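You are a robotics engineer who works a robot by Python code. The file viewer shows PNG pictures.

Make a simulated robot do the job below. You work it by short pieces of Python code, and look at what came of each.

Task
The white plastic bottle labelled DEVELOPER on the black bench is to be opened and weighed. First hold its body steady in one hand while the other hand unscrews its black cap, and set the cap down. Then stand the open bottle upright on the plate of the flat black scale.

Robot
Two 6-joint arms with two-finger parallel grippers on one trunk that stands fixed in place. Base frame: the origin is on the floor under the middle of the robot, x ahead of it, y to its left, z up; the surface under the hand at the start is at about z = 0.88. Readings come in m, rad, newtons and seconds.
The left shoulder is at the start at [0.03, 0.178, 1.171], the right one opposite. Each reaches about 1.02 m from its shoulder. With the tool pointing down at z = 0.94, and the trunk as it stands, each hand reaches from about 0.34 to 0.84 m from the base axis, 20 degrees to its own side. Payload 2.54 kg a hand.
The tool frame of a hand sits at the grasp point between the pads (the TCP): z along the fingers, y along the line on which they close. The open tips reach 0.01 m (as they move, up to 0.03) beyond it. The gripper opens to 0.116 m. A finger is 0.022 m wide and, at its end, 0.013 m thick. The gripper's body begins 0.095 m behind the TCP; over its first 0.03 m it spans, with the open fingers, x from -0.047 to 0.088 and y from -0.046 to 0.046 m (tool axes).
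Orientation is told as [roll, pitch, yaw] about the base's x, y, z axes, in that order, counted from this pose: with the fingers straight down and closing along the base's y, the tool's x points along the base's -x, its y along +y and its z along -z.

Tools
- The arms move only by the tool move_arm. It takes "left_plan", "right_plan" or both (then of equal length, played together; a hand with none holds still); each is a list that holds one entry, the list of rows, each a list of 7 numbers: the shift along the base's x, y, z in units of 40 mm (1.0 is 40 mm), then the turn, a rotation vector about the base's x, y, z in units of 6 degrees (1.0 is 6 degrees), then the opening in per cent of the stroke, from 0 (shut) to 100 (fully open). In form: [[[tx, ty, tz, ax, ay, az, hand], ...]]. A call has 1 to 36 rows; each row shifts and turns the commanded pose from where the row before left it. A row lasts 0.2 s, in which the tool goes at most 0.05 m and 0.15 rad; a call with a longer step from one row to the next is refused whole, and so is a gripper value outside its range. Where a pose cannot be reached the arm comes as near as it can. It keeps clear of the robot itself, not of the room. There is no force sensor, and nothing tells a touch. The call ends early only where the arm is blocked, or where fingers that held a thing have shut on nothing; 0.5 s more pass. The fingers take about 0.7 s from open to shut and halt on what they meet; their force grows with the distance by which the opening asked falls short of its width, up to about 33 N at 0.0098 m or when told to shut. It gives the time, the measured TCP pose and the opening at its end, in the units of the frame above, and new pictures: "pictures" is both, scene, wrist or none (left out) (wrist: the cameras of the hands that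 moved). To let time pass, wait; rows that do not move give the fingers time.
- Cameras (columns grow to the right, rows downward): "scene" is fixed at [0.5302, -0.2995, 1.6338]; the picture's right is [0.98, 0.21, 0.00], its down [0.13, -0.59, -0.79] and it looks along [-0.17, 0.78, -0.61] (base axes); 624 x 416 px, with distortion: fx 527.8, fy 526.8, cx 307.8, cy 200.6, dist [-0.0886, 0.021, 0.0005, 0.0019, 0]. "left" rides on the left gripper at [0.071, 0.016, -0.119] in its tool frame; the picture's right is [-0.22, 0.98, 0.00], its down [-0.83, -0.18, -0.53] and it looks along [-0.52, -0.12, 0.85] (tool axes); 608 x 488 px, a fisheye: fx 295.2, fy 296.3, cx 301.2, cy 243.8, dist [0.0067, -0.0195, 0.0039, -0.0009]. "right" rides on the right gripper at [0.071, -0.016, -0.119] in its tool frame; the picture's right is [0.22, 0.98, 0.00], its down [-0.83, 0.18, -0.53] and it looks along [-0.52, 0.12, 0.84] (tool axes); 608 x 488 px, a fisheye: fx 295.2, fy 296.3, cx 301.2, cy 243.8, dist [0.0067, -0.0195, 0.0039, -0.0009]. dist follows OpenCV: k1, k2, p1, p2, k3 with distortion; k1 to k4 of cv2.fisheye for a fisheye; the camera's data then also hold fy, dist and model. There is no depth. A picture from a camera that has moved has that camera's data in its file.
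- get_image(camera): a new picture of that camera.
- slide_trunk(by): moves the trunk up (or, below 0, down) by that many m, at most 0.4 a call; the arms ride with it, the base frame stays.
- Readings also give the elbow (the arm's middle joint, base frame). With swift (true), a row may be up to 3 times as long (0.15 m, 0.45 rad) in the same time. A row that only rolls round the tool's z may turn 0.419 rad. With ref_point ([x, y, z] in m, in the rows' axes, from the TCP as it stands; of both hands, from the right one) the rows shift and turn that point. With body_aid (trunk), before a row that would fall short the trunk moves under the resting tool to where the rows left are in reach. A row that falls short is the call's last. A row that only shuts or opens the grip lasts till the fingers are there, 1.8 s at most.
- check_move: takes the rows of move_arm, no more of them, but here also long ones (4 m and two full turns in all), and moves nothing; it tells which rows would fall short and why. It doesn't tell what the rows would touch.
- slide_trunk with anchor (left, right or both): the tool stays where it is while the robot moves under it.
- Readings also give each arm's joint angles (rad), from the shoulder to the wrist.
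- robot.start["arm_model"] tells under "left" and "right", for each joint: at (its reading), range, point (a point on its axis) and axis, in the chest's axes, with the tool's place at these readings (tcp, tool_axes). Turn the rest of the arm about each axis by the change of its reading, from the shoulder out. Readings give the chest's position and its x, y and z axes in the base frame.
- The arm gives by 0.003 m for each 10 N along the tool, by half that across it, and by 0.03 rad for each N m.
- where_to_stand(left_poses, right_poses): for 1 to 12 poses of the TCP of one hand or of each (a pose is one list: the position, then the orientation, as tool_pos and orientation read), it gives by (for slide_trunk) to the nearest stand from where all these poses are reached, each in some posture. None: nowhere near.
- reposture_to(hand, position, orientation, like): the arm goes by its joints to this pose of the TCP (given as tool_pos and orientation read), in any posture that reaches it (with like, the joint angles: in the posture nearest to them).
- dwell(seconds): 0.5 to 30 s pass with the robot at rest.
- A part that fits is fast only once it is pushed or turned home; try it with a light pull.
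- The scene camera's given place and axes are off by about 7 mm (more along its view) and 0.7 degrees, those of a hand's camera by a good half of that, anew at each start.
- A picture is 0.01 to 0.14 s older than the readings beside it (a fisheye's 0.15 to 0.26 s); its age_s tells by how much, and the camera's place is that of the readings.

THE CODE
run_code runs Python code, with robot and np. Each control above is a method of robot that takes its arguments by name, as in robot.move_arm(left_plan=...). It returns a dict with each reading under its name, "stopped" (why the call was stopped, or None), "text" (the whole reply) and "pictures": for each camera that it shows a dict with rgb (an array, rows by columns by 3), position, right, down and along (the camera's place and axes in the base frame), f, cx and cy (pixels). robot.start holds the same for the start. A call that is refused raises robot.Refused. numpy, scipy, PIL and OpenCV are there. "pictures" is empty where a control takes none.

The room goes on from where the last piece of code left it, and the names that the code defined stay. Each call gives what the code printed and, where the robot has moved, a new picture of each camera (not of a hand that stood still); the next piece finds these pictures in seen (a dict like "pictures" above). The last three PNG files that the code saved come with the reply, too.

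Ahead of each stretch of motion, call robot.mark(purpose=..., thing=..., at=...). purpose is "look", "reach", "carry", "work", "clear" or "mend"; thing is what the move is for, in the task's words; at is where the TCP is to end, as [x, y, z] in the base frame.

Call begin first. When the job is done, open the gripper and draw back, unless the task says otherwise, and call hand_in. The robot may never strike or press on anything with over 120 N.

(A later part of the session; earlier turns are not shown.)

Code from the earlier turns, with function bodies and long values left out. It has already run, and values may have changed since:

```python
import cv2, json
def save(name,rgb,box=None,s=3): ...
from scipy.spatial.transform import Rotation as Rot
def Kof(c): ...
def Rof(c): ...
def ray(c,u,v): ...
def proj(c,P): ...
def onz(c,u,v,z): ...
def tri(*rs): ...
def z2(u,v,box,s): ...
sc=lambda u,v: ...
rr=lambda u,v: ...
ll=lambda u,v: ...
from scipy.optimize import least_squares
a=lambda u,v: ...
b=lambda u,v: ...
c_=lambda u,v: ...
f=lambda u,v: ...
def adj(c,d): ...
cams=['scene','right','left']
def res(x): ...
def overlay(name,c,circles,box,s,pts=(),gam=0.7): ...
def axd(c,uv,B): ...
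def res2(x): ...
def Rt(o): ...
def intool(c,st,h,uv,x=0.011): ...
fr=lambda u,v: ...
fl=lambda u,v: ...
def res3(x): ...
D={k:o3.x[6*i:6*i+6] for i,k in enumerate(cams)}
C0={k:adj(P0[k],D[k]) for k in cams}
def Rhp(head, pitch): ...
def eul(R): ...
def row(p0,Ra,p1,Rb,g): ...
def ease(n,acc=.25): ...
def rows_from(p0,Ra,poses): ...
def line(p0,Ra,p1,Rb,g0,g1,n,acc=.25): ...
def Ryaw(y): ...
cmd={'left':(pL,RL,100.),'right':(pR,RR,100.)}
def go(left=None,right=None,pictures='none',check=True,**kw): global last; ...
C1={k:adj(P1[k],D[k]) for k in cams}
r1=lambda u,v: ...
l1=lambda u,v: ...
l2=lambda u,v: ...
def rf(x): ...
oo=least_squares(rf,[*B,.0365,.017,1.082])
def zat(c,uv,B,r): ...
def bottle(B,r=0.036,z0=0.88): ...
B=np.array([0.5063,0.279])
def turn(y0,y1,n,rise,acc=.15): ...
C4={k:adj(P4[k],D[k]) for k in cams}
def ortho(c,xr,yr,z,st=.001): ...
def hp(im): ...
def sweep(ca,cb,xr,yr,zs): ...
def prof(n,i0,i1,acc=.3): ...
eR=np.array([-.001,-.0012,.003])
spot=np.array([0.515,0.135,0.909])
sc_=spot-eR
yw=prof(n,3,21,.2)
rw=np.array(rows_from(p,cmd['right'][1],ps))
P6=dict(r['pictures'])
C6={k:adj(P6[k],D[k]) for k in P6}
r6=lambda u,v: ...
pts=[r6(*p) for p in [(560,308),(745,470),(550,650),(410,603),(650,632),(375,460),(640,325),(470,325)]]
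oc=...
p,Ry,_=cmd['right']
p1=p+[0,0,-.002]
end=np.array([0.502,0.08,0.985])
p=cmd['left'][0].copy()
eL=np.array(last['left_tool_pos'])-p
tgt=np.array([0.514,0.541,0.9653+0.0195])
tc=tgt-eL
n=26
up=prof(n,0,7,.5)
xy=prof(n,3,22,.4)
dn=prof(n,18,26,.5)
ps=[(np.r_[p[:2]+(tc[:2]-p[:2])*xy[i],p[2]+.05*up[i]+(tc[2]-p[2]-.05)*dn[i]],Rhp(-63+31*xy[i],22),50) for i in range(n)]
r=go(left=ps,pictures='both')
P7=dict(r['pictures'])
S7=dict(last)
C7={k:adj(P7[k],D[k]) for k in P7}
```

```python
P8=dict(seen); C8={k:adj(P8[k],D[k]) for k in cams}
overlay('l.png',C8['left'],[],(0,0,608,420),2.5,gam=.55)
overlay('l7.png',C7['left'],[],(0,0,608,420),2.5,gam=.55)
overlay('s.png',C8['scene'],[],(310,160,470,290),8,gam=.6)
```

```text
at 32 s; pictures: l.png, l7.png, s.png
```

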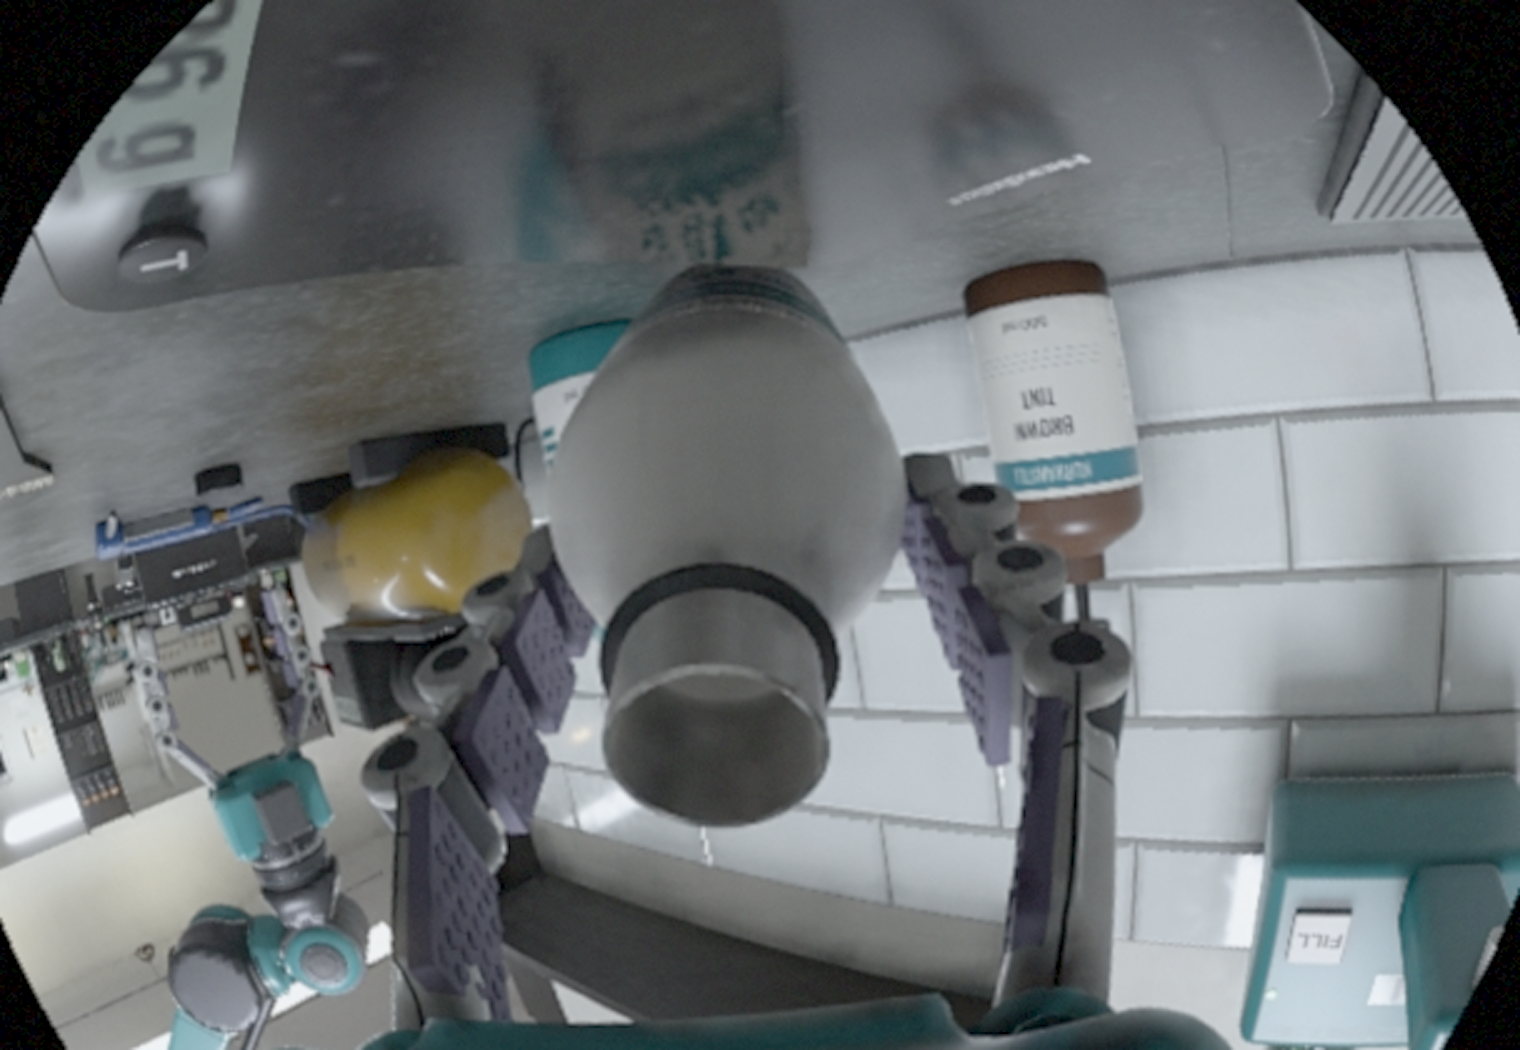

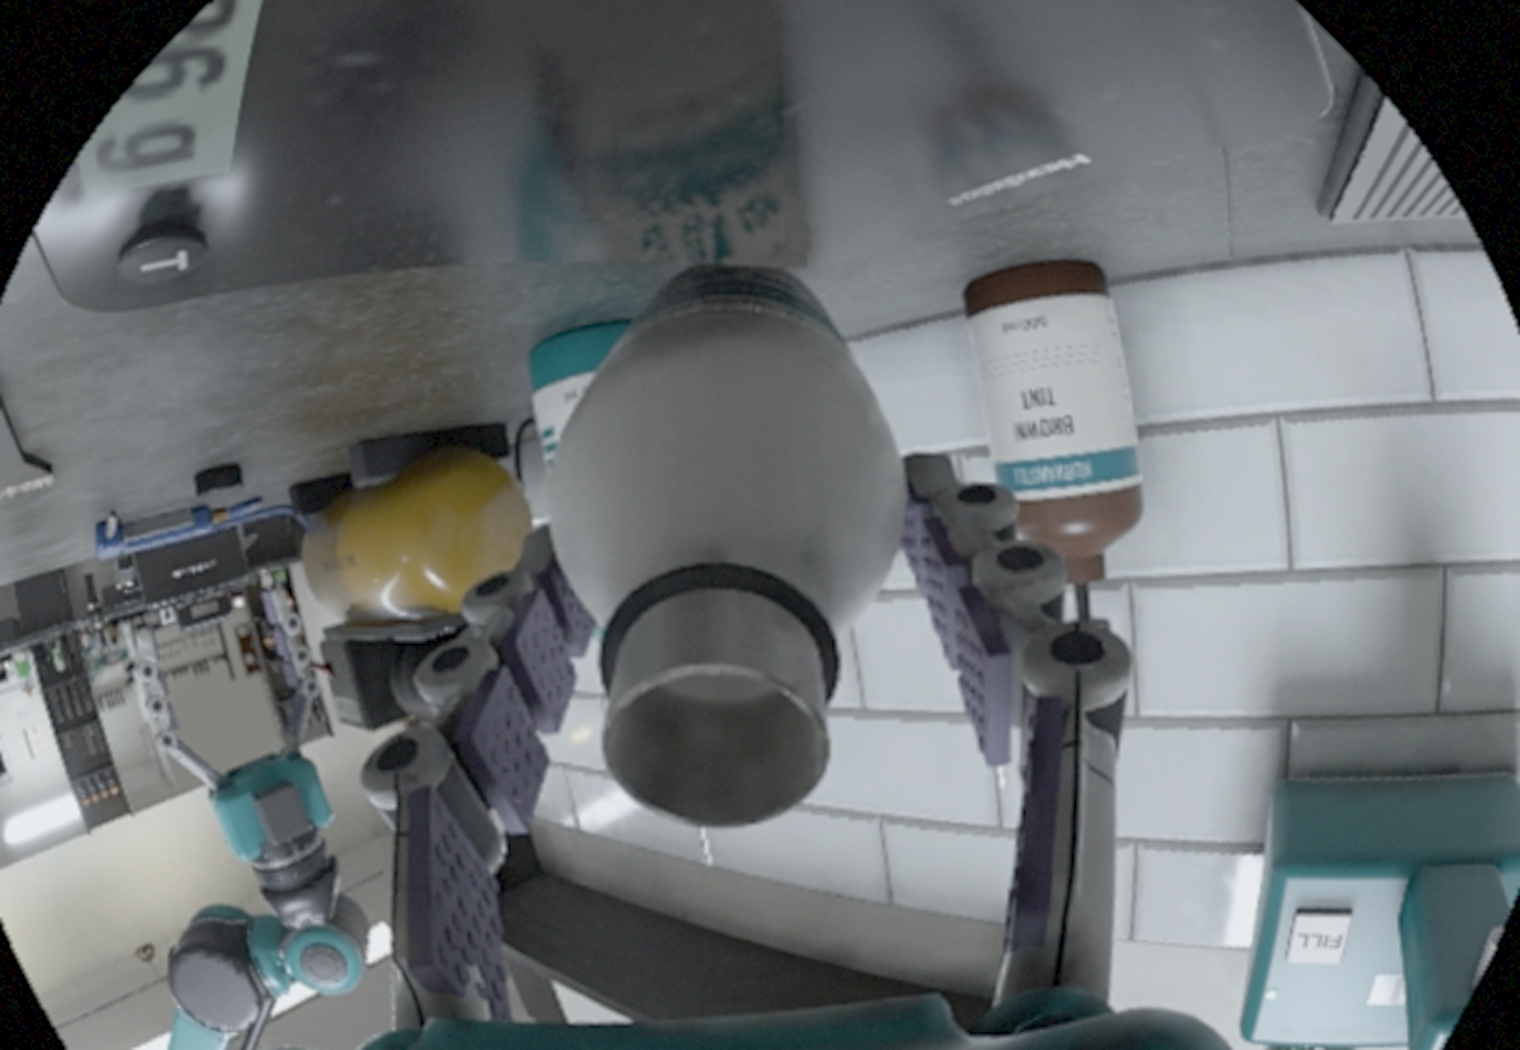

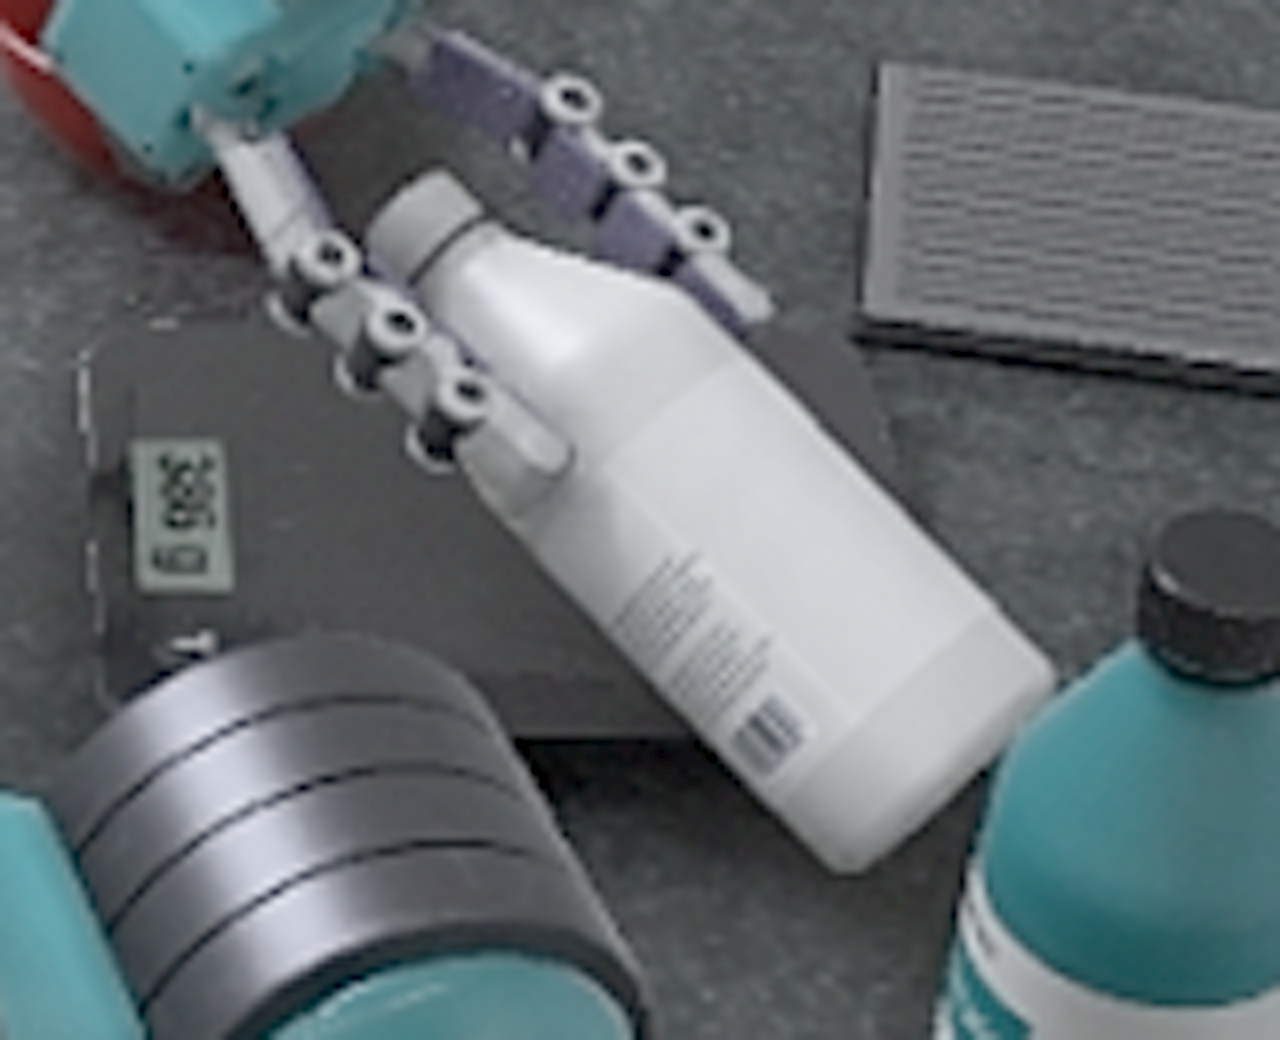

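```python
s8=lambda u,v:z2(u,v,(310,160),8)
mouth=[f(*p) for p in [(603,745),(715,664),(829,745),(720,825),(640,690),(795,687),(640,802),(795,803)]]
ring=[f(*p) for p in [(600,670),(715,563),(839,665),(635,597),(803,595)]]
sil=[('scene',s8(*p)) for p in [(560,565),(700,715),(800,825),(800,395),(900,505),(1020,635)]]+[('left',f(*p)) for p in [(610,358),(650,302),(850,345),(820,298)]]
rim=[s8(*p) for p in [(855,873),(950,795),(1052,690)]]
def dirv(x): return np.array([np.cos(x[4])*np.cos(x[3]),np.cos(x[4])*np.sin(x[3]),np.sin(x[4])])
def rb(x):
    M=x[:3]; d=dirv(x); r=[]
    def pl(c,uv,P):
        o,e=ray(c,*uv); return np.linalg.norm(o+e*((P-o)@d)/(e@d)-P)
    r+=[pl(C8['left'],uv,M)-x[5] for uv in mouth]+[pl(C8['left'],uv,M-.0175*d)-.0165 for uv in ring]
    for k,uv in sil:
        o,e=ray(C8[k],*uv); n_=np.cross(e,d); r.append((abs(n_@(M-o))/np.linalg.norm(n_)-.036)*(.5 if k=='scene' else 1))
    return np.array(r)*1000
ob=least_squares(rb,[.47,.57,1.0,np.radians(148),.45,.0143]); M=ob.x[:3]; d=dirv(ob.x)
print(ob.x,np.degrees(ob.x[3:5]),rb(ob.x).round(1))
T=np.array(S7['left_tool_pos']);RT=Rt(S7['left_orientation'])
base=M-.199*d
print('mouth in tool',RT.T@(M-T),'d in tool',RT.T@d,'base centre',base,'h of tcp',(T-base)@d)
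dn_=np.array([0,0,-1.]);dn_=dn_-d*(dn_@d);dn_/=np.linalg.norm(dn_); print('lowest rim',base+.036*dn_)
for h in (.135,.125,.113): print(h,RT.T@(base+h*d-T))
zs_=.8972
print('disp',onz(C8['scene'],*s8(182,515),zs_),'T',onz(C8['left'],*f(165,262),.899),'logo',onz(C8['left'],*f(1020,180),zs_))
print('near edge',[onz(C8['scene'],*s8(*p),zs_) for p in [(530,738),(715,738)]],[onz(C8['left'],*f(*p),zs_) for p in [(150,307),(450,265)]])
print('far edge',[onz(C8['scene'],*s8(*p),zs_) for p in [(165,323),(810,322)]],'front',[onz(C8['scene'],*s8(*p),zs_) for p in [(84,380),(92,570)]],'back',[onz(C8['scene'],*s8(*p),zs_) for p in [(865,370),(900,480)]])
print('profile',[(round(zat(C1['left'],l1(*p),oo.x[:2],.036),4)) for p in [(300,135),(375,552)]])
for p in [(215,625),(224,670),(236,700),(260,727),(300,775),(540,600),(543,630),(538,665),(520,715),(500,770)]:
    o_,e=ray(C1['left'],*l1(*p)); t_=((oo.x[:2]-o_[:2])@e[:2])/(e[:2]@e[:2]); q=o_+e*t_; print(round(q[2]-.88,4),round(np.linalg.norm(q[:2]-oo.x[:2]),4))
```

```text
[0.4675 0.5734 0.9919 2.5658 0.3954 0.0137] [147.0114  22.6524] [ 0.3  0.2  0.  -0.2 -0.5  0.3  0.1 -0.3  0.9  0.2  0.2 -0.4 -0.3 -1.
 -0.7 -0.3  1.   0.2 -0.4  0.3  0.5  0.5 -0.4]
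mouth in tool [ 0.0126  0.0009 -0.0578] d in tool [-0.0157  0.008  -0.9998] base centre [0.6215 0.4734 0.9153] h of tcp 0.14142782505341953
lowest rim [0.6099 0.4809 0.8821]
0.135 [0.0136 0.0004 0.0062]
0.125 [0.0137 0.0004 0.0162]
0.113 [0.0139 0.0003 0.0282]
disp [0.4165 0.5539 0.8972] T [0.4284 0.5018 0.899 ] logo [0.5893 0.5934 0.8972]
near edge [array([0.5163, 0.487 , 0.8972]), array([0.562 , 0.4969, 0.8972])] [array([0.4289, 0.4766, 0.8972]), array([0.4971, 0.4908, 0.8972])]
far edge [array([0.3978, 0.6357, 0.8972]), array([0.5767, 0.6756, 0.8972])] front [array([0.3803, 0.6053, 0.8972]), array([0.3971, 0.5268, 0.8972])] back [array([0.593 , 0.6567, 0.8972]), array([0.6043, 0.6099, 0.8972])]
profile [np.float64(0.9062), np.float64(0.9892)]
0.1189 0.0356
0.1289 0.0357
0.136 0.0345
0.1432 0.0305
0.1559 0.0239
0.1268 0.0362
0.1334 0.0358
0.1409 0.0334
0.1516 0.0276
0.1635 0.0212
at 32 s; pictures: none, as the robot has not moved
```

```python
et=[(C1['left'],(462,120)),(C1['left'],(470,165)),(C1['left'],(540,110)),(C1['left'],(549,165)),(C8['scene'],(427,290)),(C8['scene'],(472,290)),(C8['scene'],(432,268)),(C8['scene'],(477,268))]
ot=least_squares(lambda x:[1000*(axd(c,uv,x[:2])-x[2]) for c,uv in et],[.652,.37,.036]); print('teal',ot.x,ot.fun)
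TE=ot.x[:2]
def xz(c,uv):
    o_,e=ray(c,*uv); return o_[[0,2]],e[[0,2]]/np.linalg.norm(e[[0,2]])
for c,uv in [(C8['scene'],(556,12)),(C8['scene'],(622,140)),(C8['scene'],(548,12)),(C8['scene'],(622,160)),(C8['left'],f(520,838)),(C8['left'],f(1000,985)),(C8['left'],f(520,915)),(C8['left'],f(800,1000))]: print(uv,xz(c,uv))
overlay('r.png',C6['right'],[(*B,.883,.036),(*TE,.883,.036)],(80,300,380,420),4)
overlay('s.png',C6['scene'],[(*B,1.079,.014),(*TE,.883,.036),(*TE,1.008,.036),(*TE,1.0775,.017)],(330,210,500,340),6)
piv=base+.035*dn_; ax=np.array([-np.sin(np.radians(-32.5)),np.cos(np.radians(-32.5)),0])
pc,Rc,_=cmd['left']; eL=T-pc
def pv(a_):
    Q=Rot.from_rotvec(ax*np.radians(a_)); return piv+Q.apply(T-piv)-eL,Q.as_matrix()@Rc,Q.apply(d)
for a_ in (20,40,67.3): print(a_,pv(a_)[0]+eL,pv(a_)[2])
print(robot.check_move(left_plan=[rows_from(pc,Rc,[(*pv(a_)[:2],0) for a_ in np.linspace(5,67.3,14)])])['text'])
```

```text
teal [0.6535 0.3711 0.036 ] [-0.6983 -0.279   0.027  -0.8292  0.5987  1.591   0.4292 -0.8394]
(556, 12) (array([0.5313, 1.6253]), array([ 0.6515, -0.7587]))
(622, 140) (array([0.5313, 1.6253]), array([ 0.6436, -0.7654]))
(548, 12) (array([0.5313, 1.6253]), array([ 0.6284, -0.7779]))
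(622, 160) (array([0.5313, 1.6253]), array([ 0.6255, -0.7802]))
(207.7, 334.9) (array([0.4067, 0.9601]), array([0.7426, 0.6698]))
(399.7, 393.7) (array([0.4067, 0.9601]), array([0.7217, 0.6922]))
(207.7, 365.7) (array([0.4067, 0.9601]), array([0.6263, 0.7796]))
(319.7, 399.7) (array([0.4067, 0.9601]), array([0.6575, 0.7535]))
20 [0.5505 0.5194 1.0145] [-0.616   0.4018  0.6775]
40 [0.5921 0.493  1.0309] [-0.3832  0.2535  0.8882]
67.3 [0.6513 0.4552 1.0245] [0.0035 0.0071 1.    ]
every row is in reach
at 32 s; pictures: scene, r.png, s.png
```

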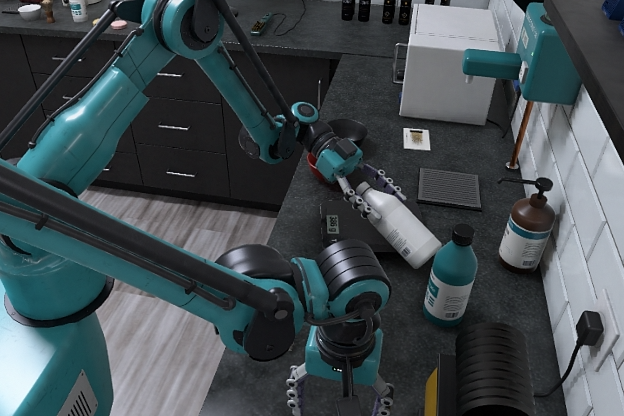

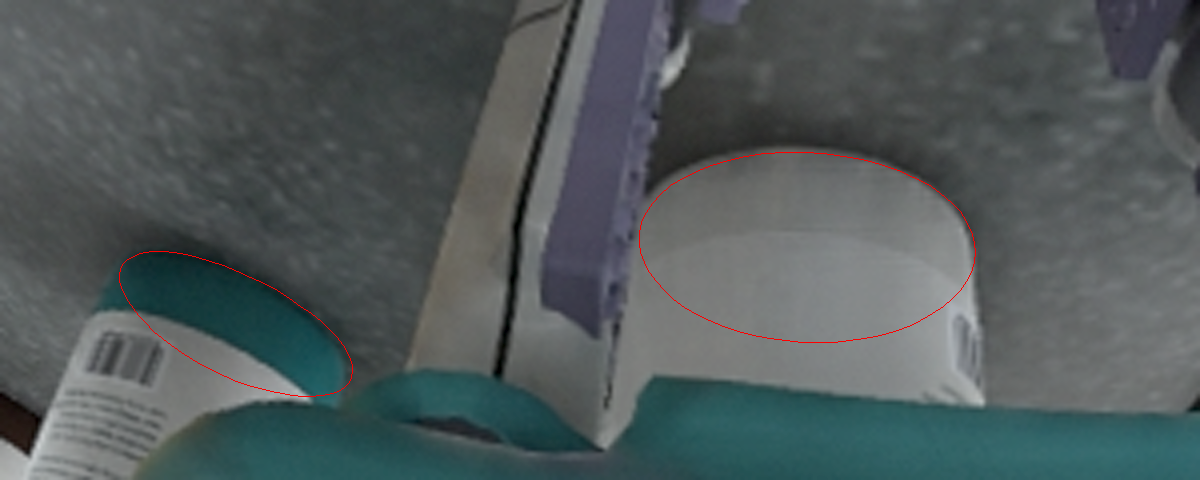

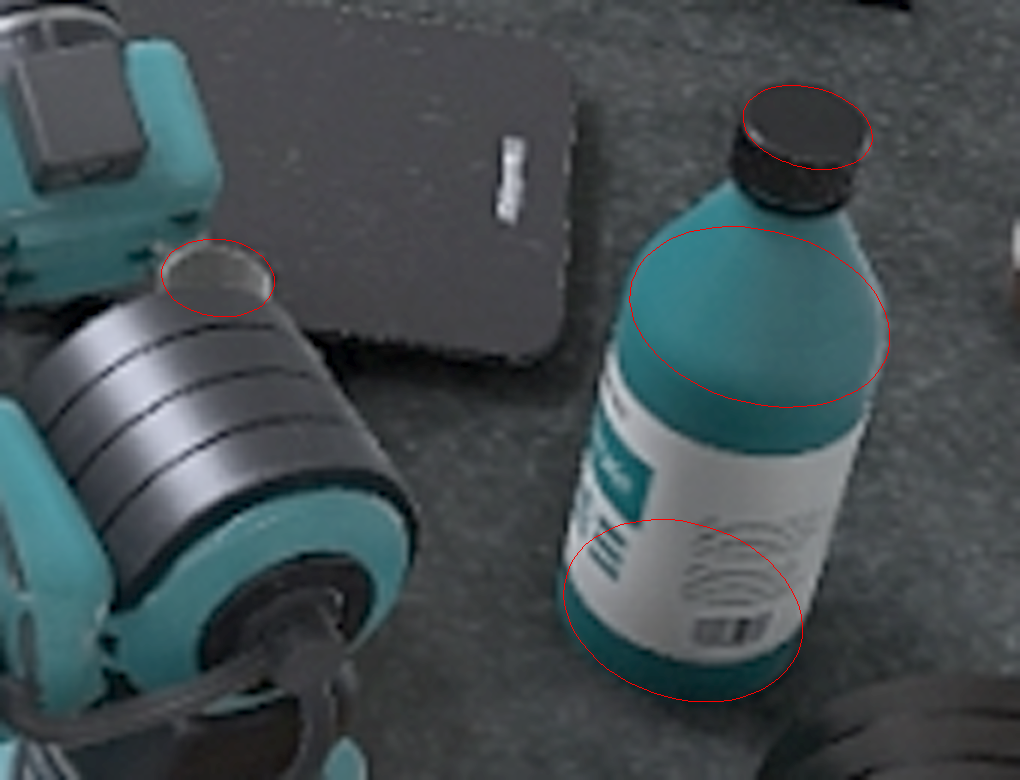

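```python
ps=[(pc,Rc,0)]+[(*pv(35*s)[:2],0) for s in ease(14,.45)]
robot.mark(purpose='mend',thing='open DEVELOPER bottle',at=[float(k) for k in ps[-1][0]+eL])
r=go(left=ps,pictures='both')
P9=dict(r['pictures']); S9=dict(last); C9={k:adj(P9[k],D[k]) for k in P9}
overlay('l.png',C9['left'],[],(0,0,608,420),2.5,gam=.55)
overlay('s.png',C9['scene'],[],(310,160,470,290),8,gam=.6)
```

```text
time: 35.2
left_tool_pos: [0.5803, 0.5012, 1.029]
left_orientation: [0.007, -0.58, -0.566]
left_grip_width: 0.0693
left_joint angles: [0.737, 0.698, 0.0, 2.246, 0.562, 1.414, -1.346]
left_elbow: [0.198, 0.3297, 1.443]
right_tool_pos: [0.5014, 0.0781, 0.9857]
right_orientation: [0.006, 0.001, 1.569]
right_grip_width: 0.0917
right_joint angles: [-0.497, 0.604, 0.0, 2.347, 0.002, 1.574, -1.072]
right_elbow: [0.2061, -0.0837, 1.4623]
left joints allow a turn about the tool's z of: [1.571, -4.363]
trunk travel left (down, up): [-0.219, 0.321]
chest position: [0.0041, 0.002, 1.1693]
chest axes: [[1.0, 0.0, -0.0034], [0.0, 1.0, -0.0021], [0.0034, 0.0021, 1.0]] 
stopped: None
left err [0.0009 0.0004 0.0013] [-0.0014 -0.0039 -0.0021]
right err [-0.0006 -0.0019  0.0007] [-0.001   0.006  -0.0018]
at 35 s; pictures: scene, left, l.png, s.png
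```

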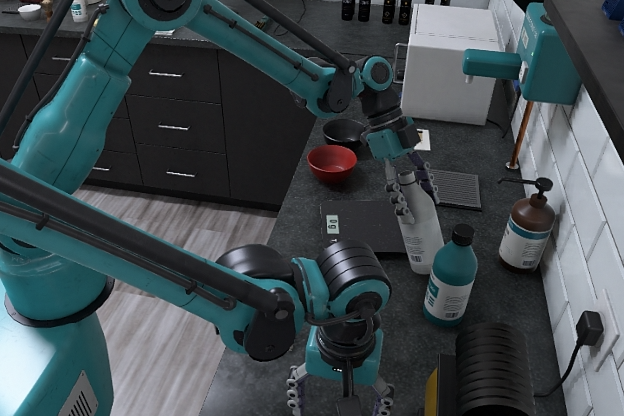

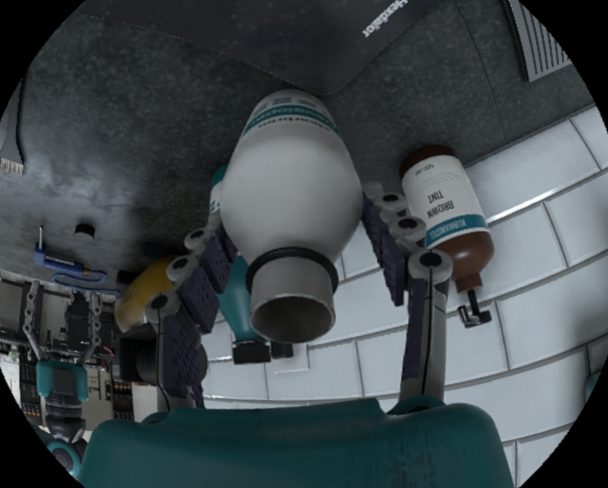

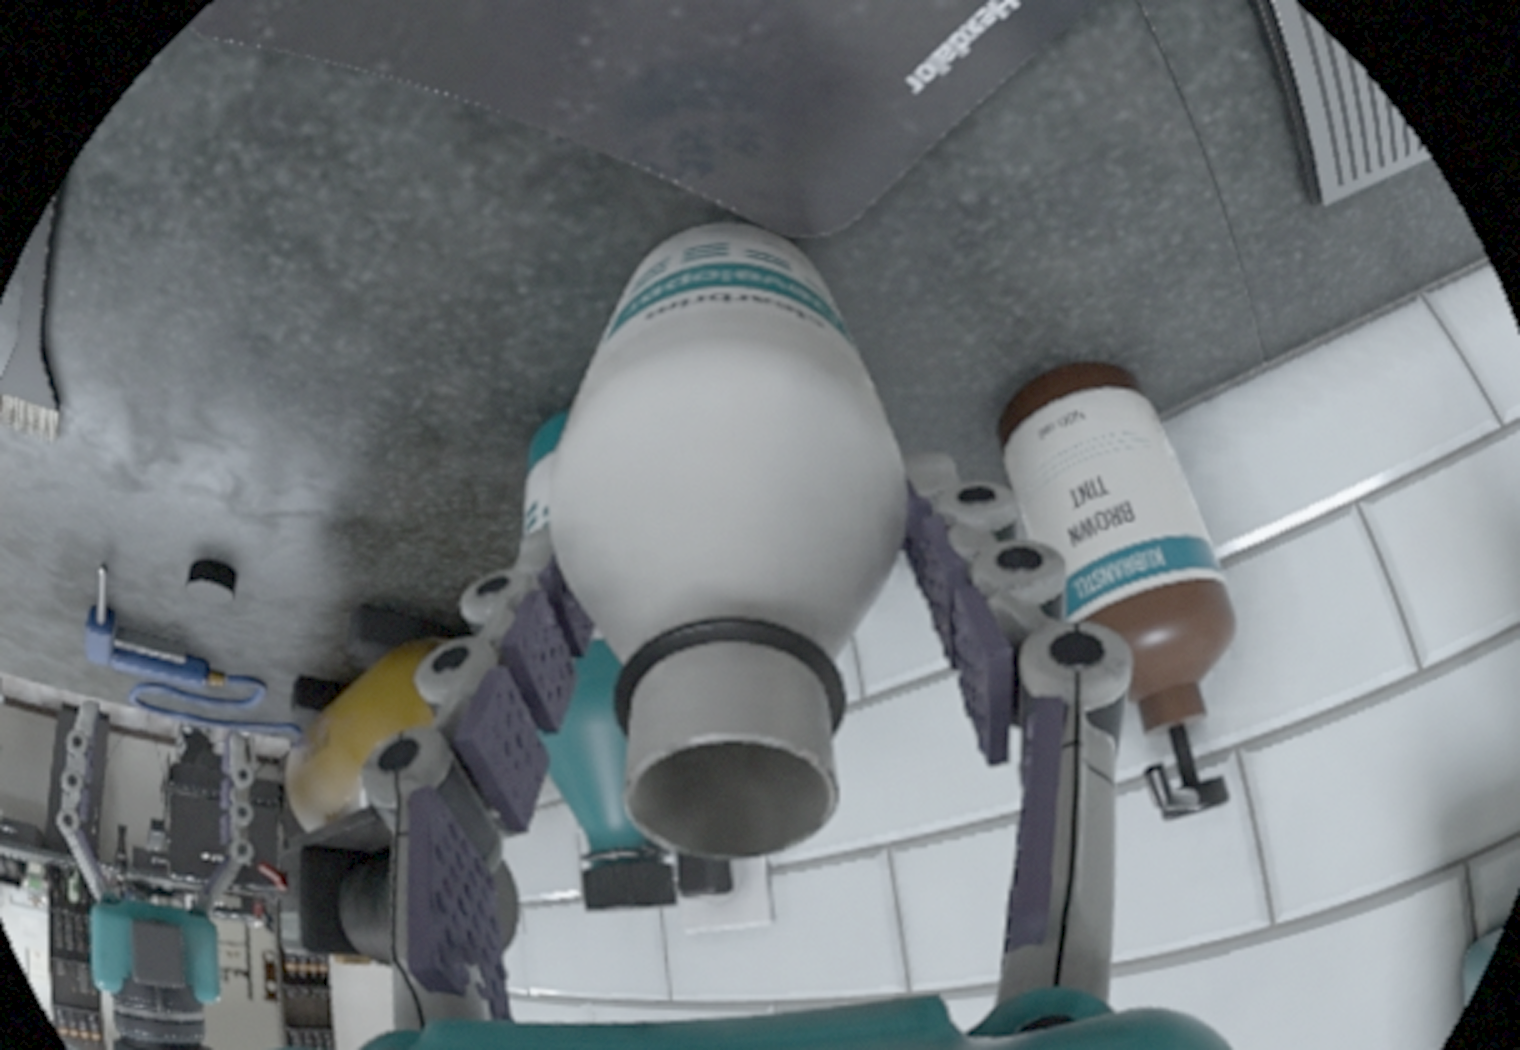

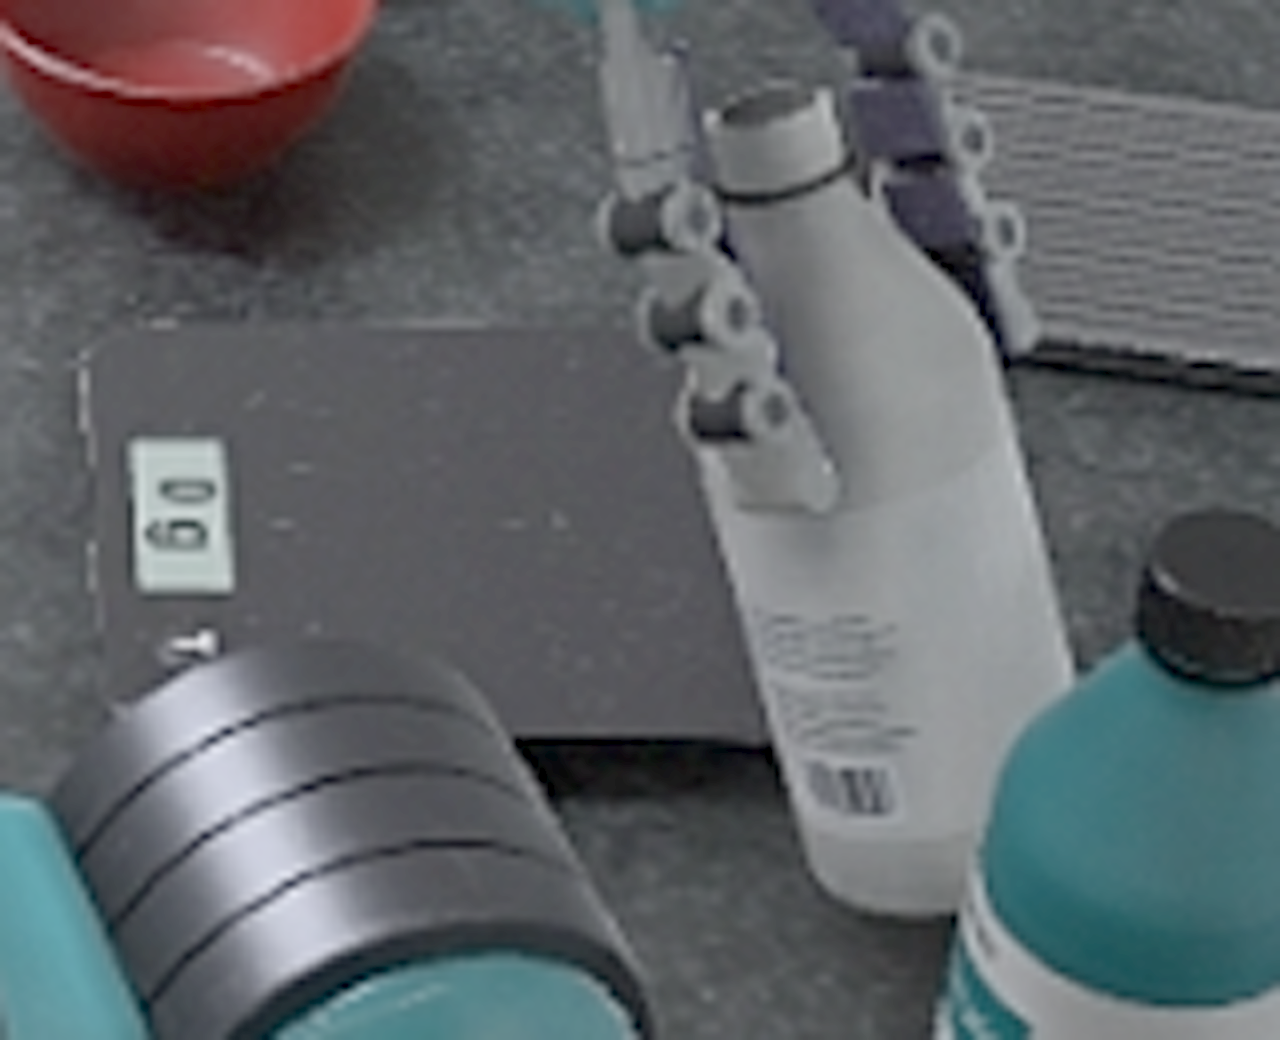

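```python
def fitb(C,St,mouth,ring,sil,x0):
    def rb(x):
        M=x[:3]; d=np.array([x[3],x[4],np.sqrt(1-x[3]**2-x[4]**2)]); r=[]
        def pl(c,uv,P):
            o,e=ray(c,*uv); return np.linalg.norm(o+e*((P-o)@d)/(e@d)-P)
        r+=[pl(C['left'],uv,M)-.0137 for uv in mouth]+[pl(C['left'],uv,M-.0175*d)-.0165 for uv in ring]
        for k,uv in sil:
            o,e=ray(C[k],*uv); n_=np.cross(e,d); r.append((abs(n_@(M-o))/np.linalg.norm(n_)-.036)*(.5 if k=='scene' else 1))
        return np.array(r)*1000
    ob=least_squares(rb,x0); x=ob.x; M=x[:3]; d=np.array([x[3],x[4],np.sqrt(1-x[3]**2-x[4]**2)])
    T=np.array(St['left_tool_pos']);RT=Rt(St['left_orientation']); base=M-.199*d
    print('res',ob.fun.round(1)); print('M',M,'d',d,'elev',np.degrees(np.arcsin(d[2])),'base',base)
    print('mouth in tool',RT.T@(M-T),'d in tool',RT.T@d)
    for h in (.135,.125,.113): print(h,RT.T@(base+h*d-T))
    dn=np.array([0,0,-1.]);dn=dn-d*(dn@d);dn/=np.linalg.norm(dn); print('lowest rim',base+.036*dn)
    return M,d,base
M9,d9,b9=fitb(C9,S9,[f(*p) for p in [(626,800),(730,734),(838,795),(735,858),(660,752),(805,750),(660,842),(805,842)]],
 [f(*p) for p in [(614,700),(730,618),(846,700),(650,643),(812,645)]],
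 [('scene',s8(*p)) for p in [(718,540),(760,700),(800,840),(1015,440),(1045,560),(1070,660)]]+[('left',f(*p)) for p in [(580,425),(612,325),(875,400),(840,315)]],[.545,.525,1.08,-.33,.22])
```

```text
res [ 0.2  0.5 -0.1  0.1  0.3  0.2  0.1  0.4  0.6  0.2  0.3  0.  -0.4  1.1
  1.3  1.  -0.4 -0.3 -0.2 -2.6 -0.7 -0.6  0.1]
M [0.5531 0.5198 1.0742] d [-0.3609  0.2341  0.9028] elev 64.52389410006022 base [0.6249 0.4732 0.8946]
mouth in tool [ 0.0028  0.0015 -0.0559] d in tool [-0.135   0.011  -0.9908]
0.135 [0.0114 0.0008 0.0075]
0.125 [0.0127 0.0007 0.0174]
0.113 [0.0144 0.0005 0.0293]
lowest rim [0.5976 0.4909 0.8791]
at 35 s; pictures: none, as the robot has not moved
```

```python
T=np.array(S9['left_tool_pos']);RT=Rt(S9['left_orientation']); pc,Rc,_=cmd['left']; eL=T-pc
dn_=np.array([0,0,-1.]);dn_=dn_-d9*(dn_@d9);dn_/=np.linalg.norm(dn_); piv=b9+.035*dn_
Gt=np.array([.012,0,.015]); G=T+Rc@Gt
rvb=np.cross(d9,[0,0,1]); rvb=rvb/np.linalg.norm(rvb)*np.arccos(d9[2])
Rend=Rhp(-32,90); rvh=Rot.from_matrix(Rend@Rc.T).as_rotvec()
ps=[]
for s in ease(12,.45):
    Rk=Rot.from_rotvec(rvh*s).as_matrix()@Rc; Gk=piv+Rot.from_rotvec(rvb*s).apply(G-piv)
    ps.append((Gk-Rk@Gt-eL-[0,0,.0007*min(1,4*s)],Rk,0))
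print(ps[-1][0]+eL)
robot.mark(purpose='mend',thing='open DEVELOPER bottle',at=[float(k) for k in ps[-1][0]+eL])
r=go(left=ps,pictures='both')
P10=dict(r['pictures']); S10=dict(last); C10={k:adj(P10[k],D[k]) for k in P10}
overlay('l.png',C10['left'],[],(0,0,608,420),2.5,gam=.55)
overlay('s.png',C10['scene'],[],(340,160,500,290),8,gam=.6)
```

```text
[0.6378 0.4642 1.0214]
time: 37.9
left_tool_pos: [0.6365, 0.4635, 1.0225]
left_orientation: [-0.005, -0.007, -0.557]
left_grip_width: 0.0693
left_joint angles: [0.443, 0.853, 0.0, 1.984, 0.009, 1.567, -1.0]
left_elbow: [0.2682, 0.2909, 1.4011]
right_tool_pos: [0.5011, 0.0779, 0.9859]
right_orientation: [0.006, 0.001, 1.569]
right_grip_width: 0.0917
right_joint angles: [-0.499, 0.602, 0.0, 2.347, 0.002, 1.574, -1.07]
right_elbow: [0.2044, -0.0841, 1.4626]
left joints allow a turn about the tool's z of: [1.92, -4.014]
trunk travel left (down, up): [-0.219, 0.321]
chest position: [0.0041, 0.0015, 1.1693]
chest axes: [[1.0, 0.0, -0.0034], [0.0, 1.0, -0.0017], [0.0034, 0.0017, 1.0]] 
stopped: None
left err [-0.0005 -0.0003  0.0025] [-0.0079 -0.0033  0.0015]
right err [-0.0009 -0.0021  0.0009] [-0.001   0.006  -0.0018]
at 38 s; pictures: scene, left, l.png, s.png
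```

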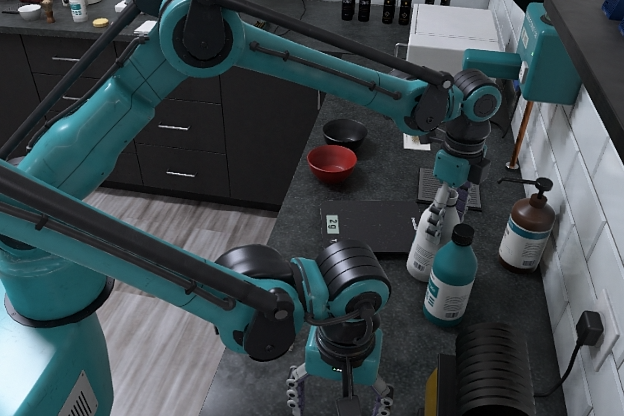

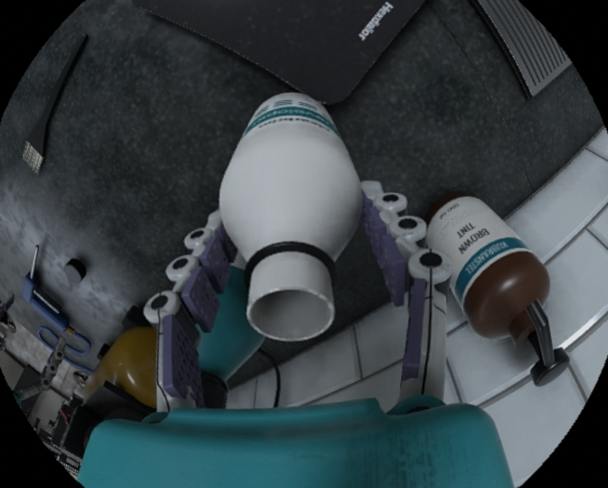

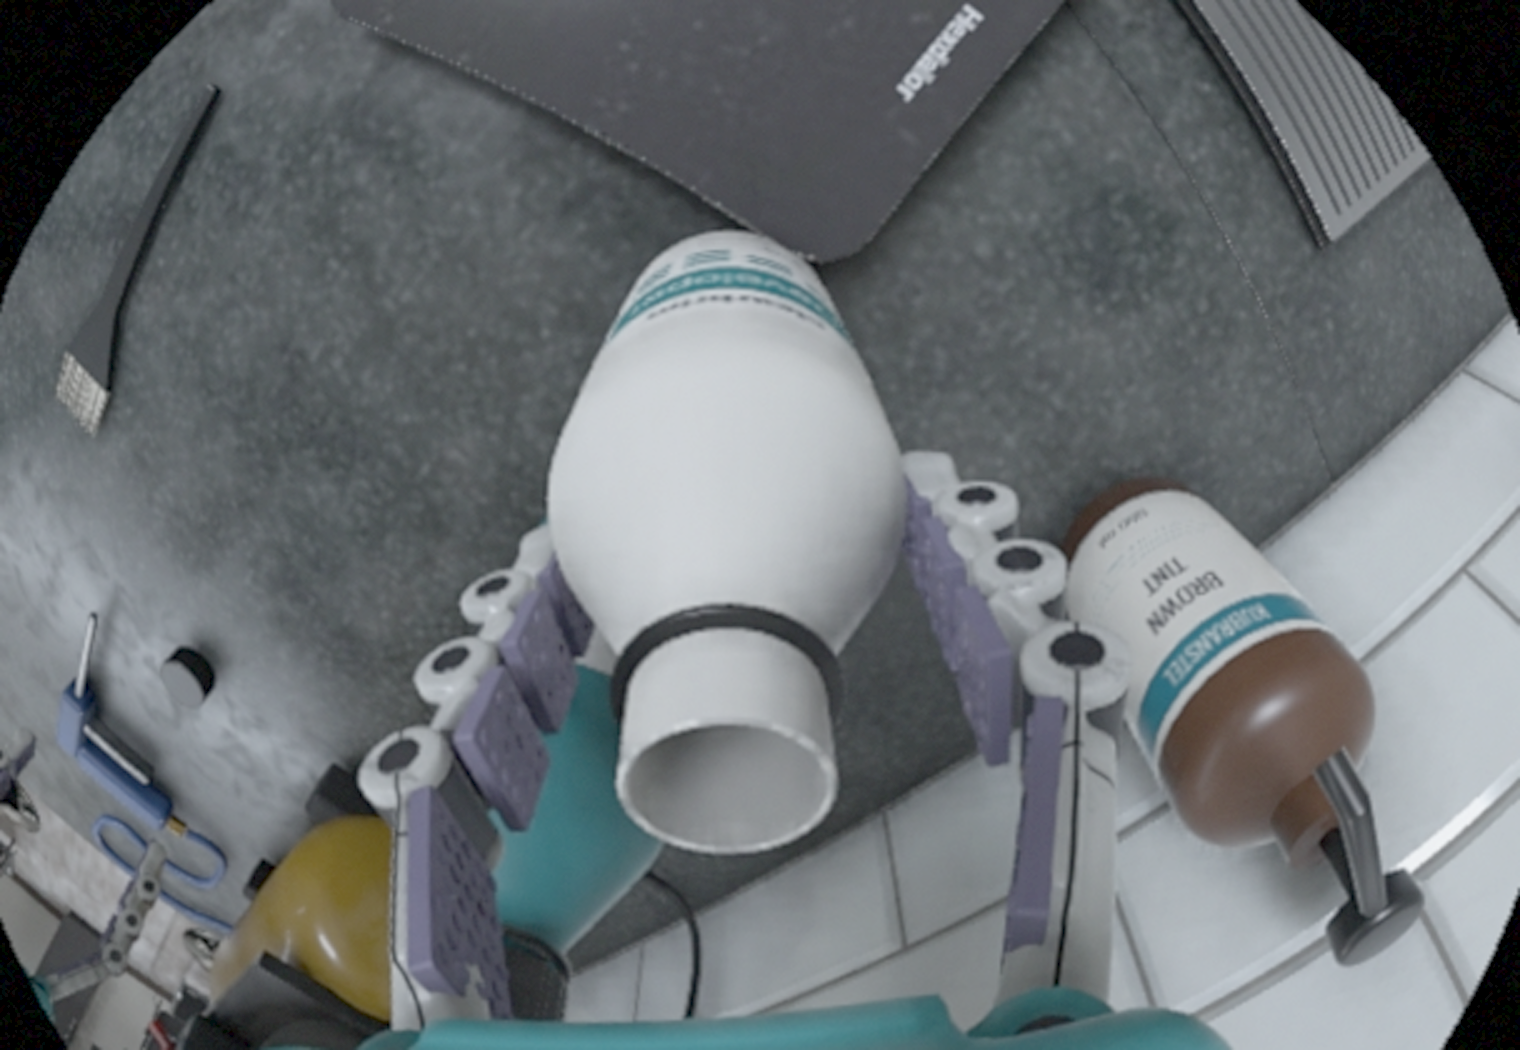

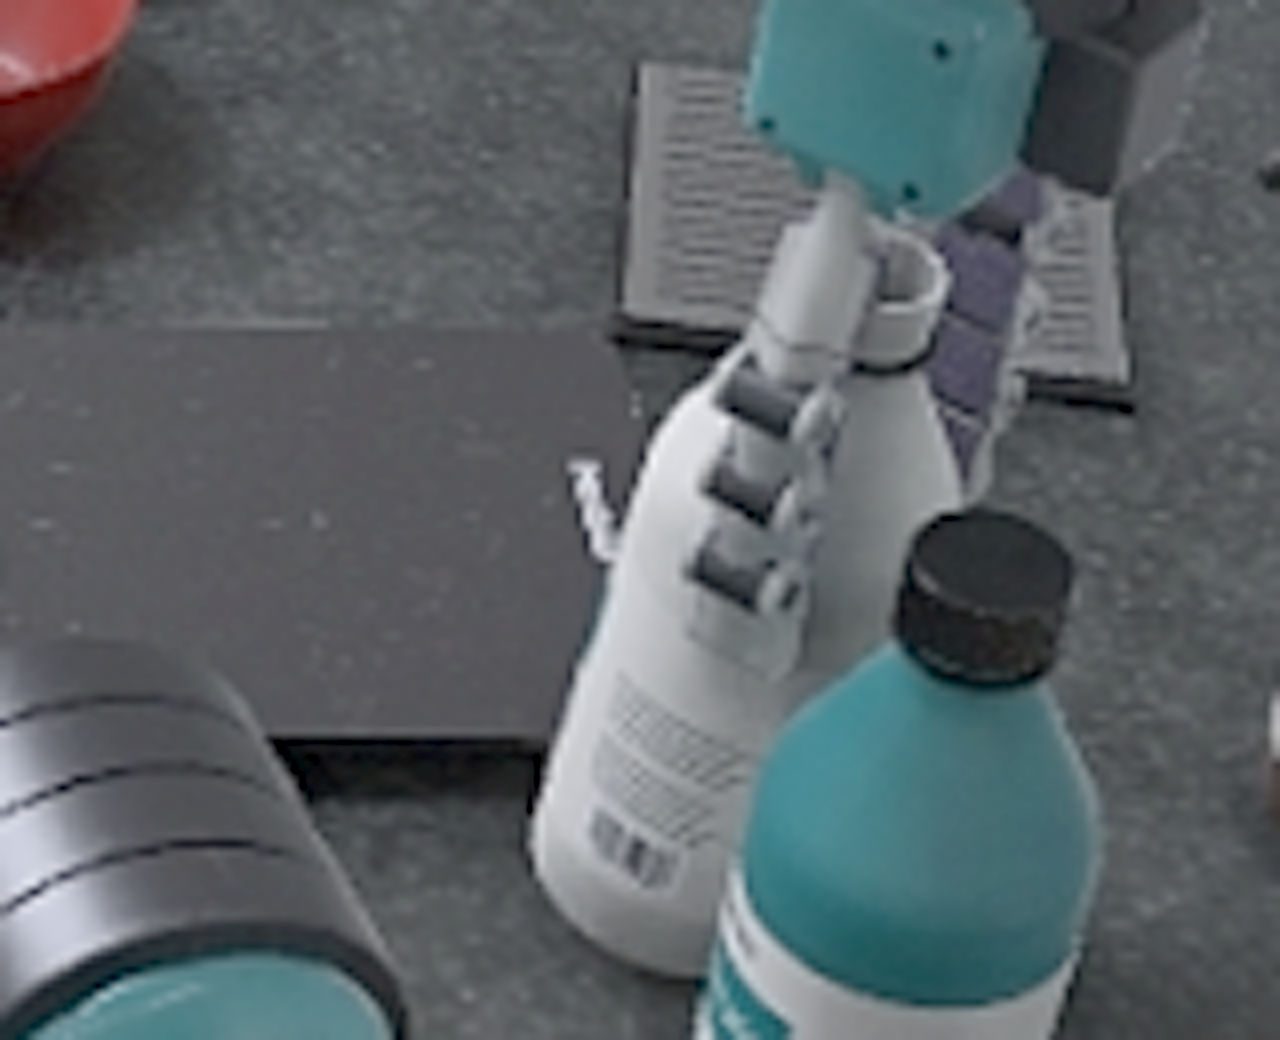

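```python
s10=lambda u,v:z2(u,v,(340,160),8)
M10,d10,b10=fitb(C10,S10,[f(*p) for p in [(617,785),(728,718),(837,783),(728,853),(650,738),(803,736),(650,833),(803,833)]],
 [f(*p) for p in [(610,690),(726,604),(843,690),(645,630),(808,632)]],
 [('scene',s10(*p)) for p in [(608,590),(570,710),(540,810)]]+[('left',f(*p)) for p in [(578,420),(612,328),(875,400),(842,320)]],[.635,.465,1.08,.08,-.05])
print(tri(ray(C10['scene'],*s10(885,268)),ray(C10['left'],*f(727,785))))
print('scale corner edge',[onz(C10['left'],*f(*p),.8972) for p in [(400,42),(600,135),(770,240),(880,230),(1060,8)]])
```

```text
res [ 0.3  0.4  0.2  0.3  0.2  0.4  0.2  0.   0.4  0.2  0.2 -0.  -0.4  0.7
  0.7  0.4 -1.9  0.1 -0.8  0.2]
M [0.6337 0.4677 1.0791] d [ 0.0905 -0.0396  0.9951] elev 84.33257146073404 base [0.6157 0.4755 0.881 ]
mouth in tool [ 0.0042  0.0018 -0.0566] d in tool [-0.1047  0.0092 -0.9945]
0.135 [0.0109 0.0012 0.0071]
0.125 [0.012  0.0011 0.017 ]
0.113 [0.0132 0.001  0.0289]
lowest rim [0.6485 0.4612 0.8775]
(array([0.6325, 0.4682, 1.0782]), [0.0005, 0.0005])
scale corner edge [array([0.4584, 0.4762, 0.8972]), array([0.5387, 0.4944, 0.8972]), array([0.6027, 0.5074, 0.8972]), array([0.624 , 0.536 , 0.8972]), array([0.6021, 0.6378, 0.8972])]
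at 38 s; pictures: none, as the robot has not moved
```

```python
T=np.array(S10['left_tool_pos']); pc,Rc,_=cmd['left']; eL=T-pc
g2=np.array([0.6158,0.4738,0.999])
n=7; xy=prof(n,0,5,.45); dn=prof(n,1,7,.45); t_=g2-eL
ps=[(pc,Rc,60),(pc,Rc,70)]+[(np.r_[pc[:2]+(t_[:2]-pc[:2])*xy[i],pc[2]+(t_[2]-pc[2])*dn[i]],Rc,70) for i in range(n)]
robot.mark(purpose='mend',thing='open DEVELOPER bottle',at=[float(k) for k in g2])
r=go(left=ps,pictures='both')
P11=dict(r['pictures']); S11=dict(last); C11={k:adj(P11[k],D[k]) for k in P11}
T=np.array(S11['left_tool_pos'])
cir=[(*T[:2],1.0785,.0137),(*T[:2],1.061,.0165),(*T[:2],1.01,.036),(*T[:2],.883,.036)]
overlay('l.png',C11['left'],cir,(0,0,608,420),2.5,gam=.7)
overlay('s.png',C11['scene'],cir,(340,160,500,290),8,gam=.6)
```

```text
time: 40.0
left_tool_pos: [0.6176, 0.4753, 0.9983]
left_orientation: [0.002, 0.001, -0.558]
left_grip_width: 0.0807
left_joint angles: [0.466, 0.852, 0.0, 2.072, -0.002, 1.566, -1.023]
left_elbow: [0.2679, 0.3018, 1.4032]
right_tool_pos: [0.5013, 0.078, 0.9858]
right_orientation: [0.006, 0.001, 1.569]
right_grip_width: 0.0917
right_joint angles: [-0.499, 0.604, 0.0, 2.347, 0.002, 1.574, -1.07]
right_elbow: [0.206, -0.0839, 1.4613]
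left joints allow a turn about the tool's z of: [1.92, -4.014]
trunk travel left (down, up): [-0.219, 0.321]
chest position: [0.0041, 0.0015, 1.1693]
chest axes: [[1.0, 0.0, -0.0033], [0.0, 1.0, -0.0017], [0.0033, 0.0017, 1.0]] 
stopped: None
left err [0.0013 0.0012 0.0018] [ 0.0022 -0.0002  0.0005]
right err [-0.0007 -0.002   0.0008] [-0.001   0.006  -0.0018]
at 40 s; pictures: scene, left, l.png, s.png
```

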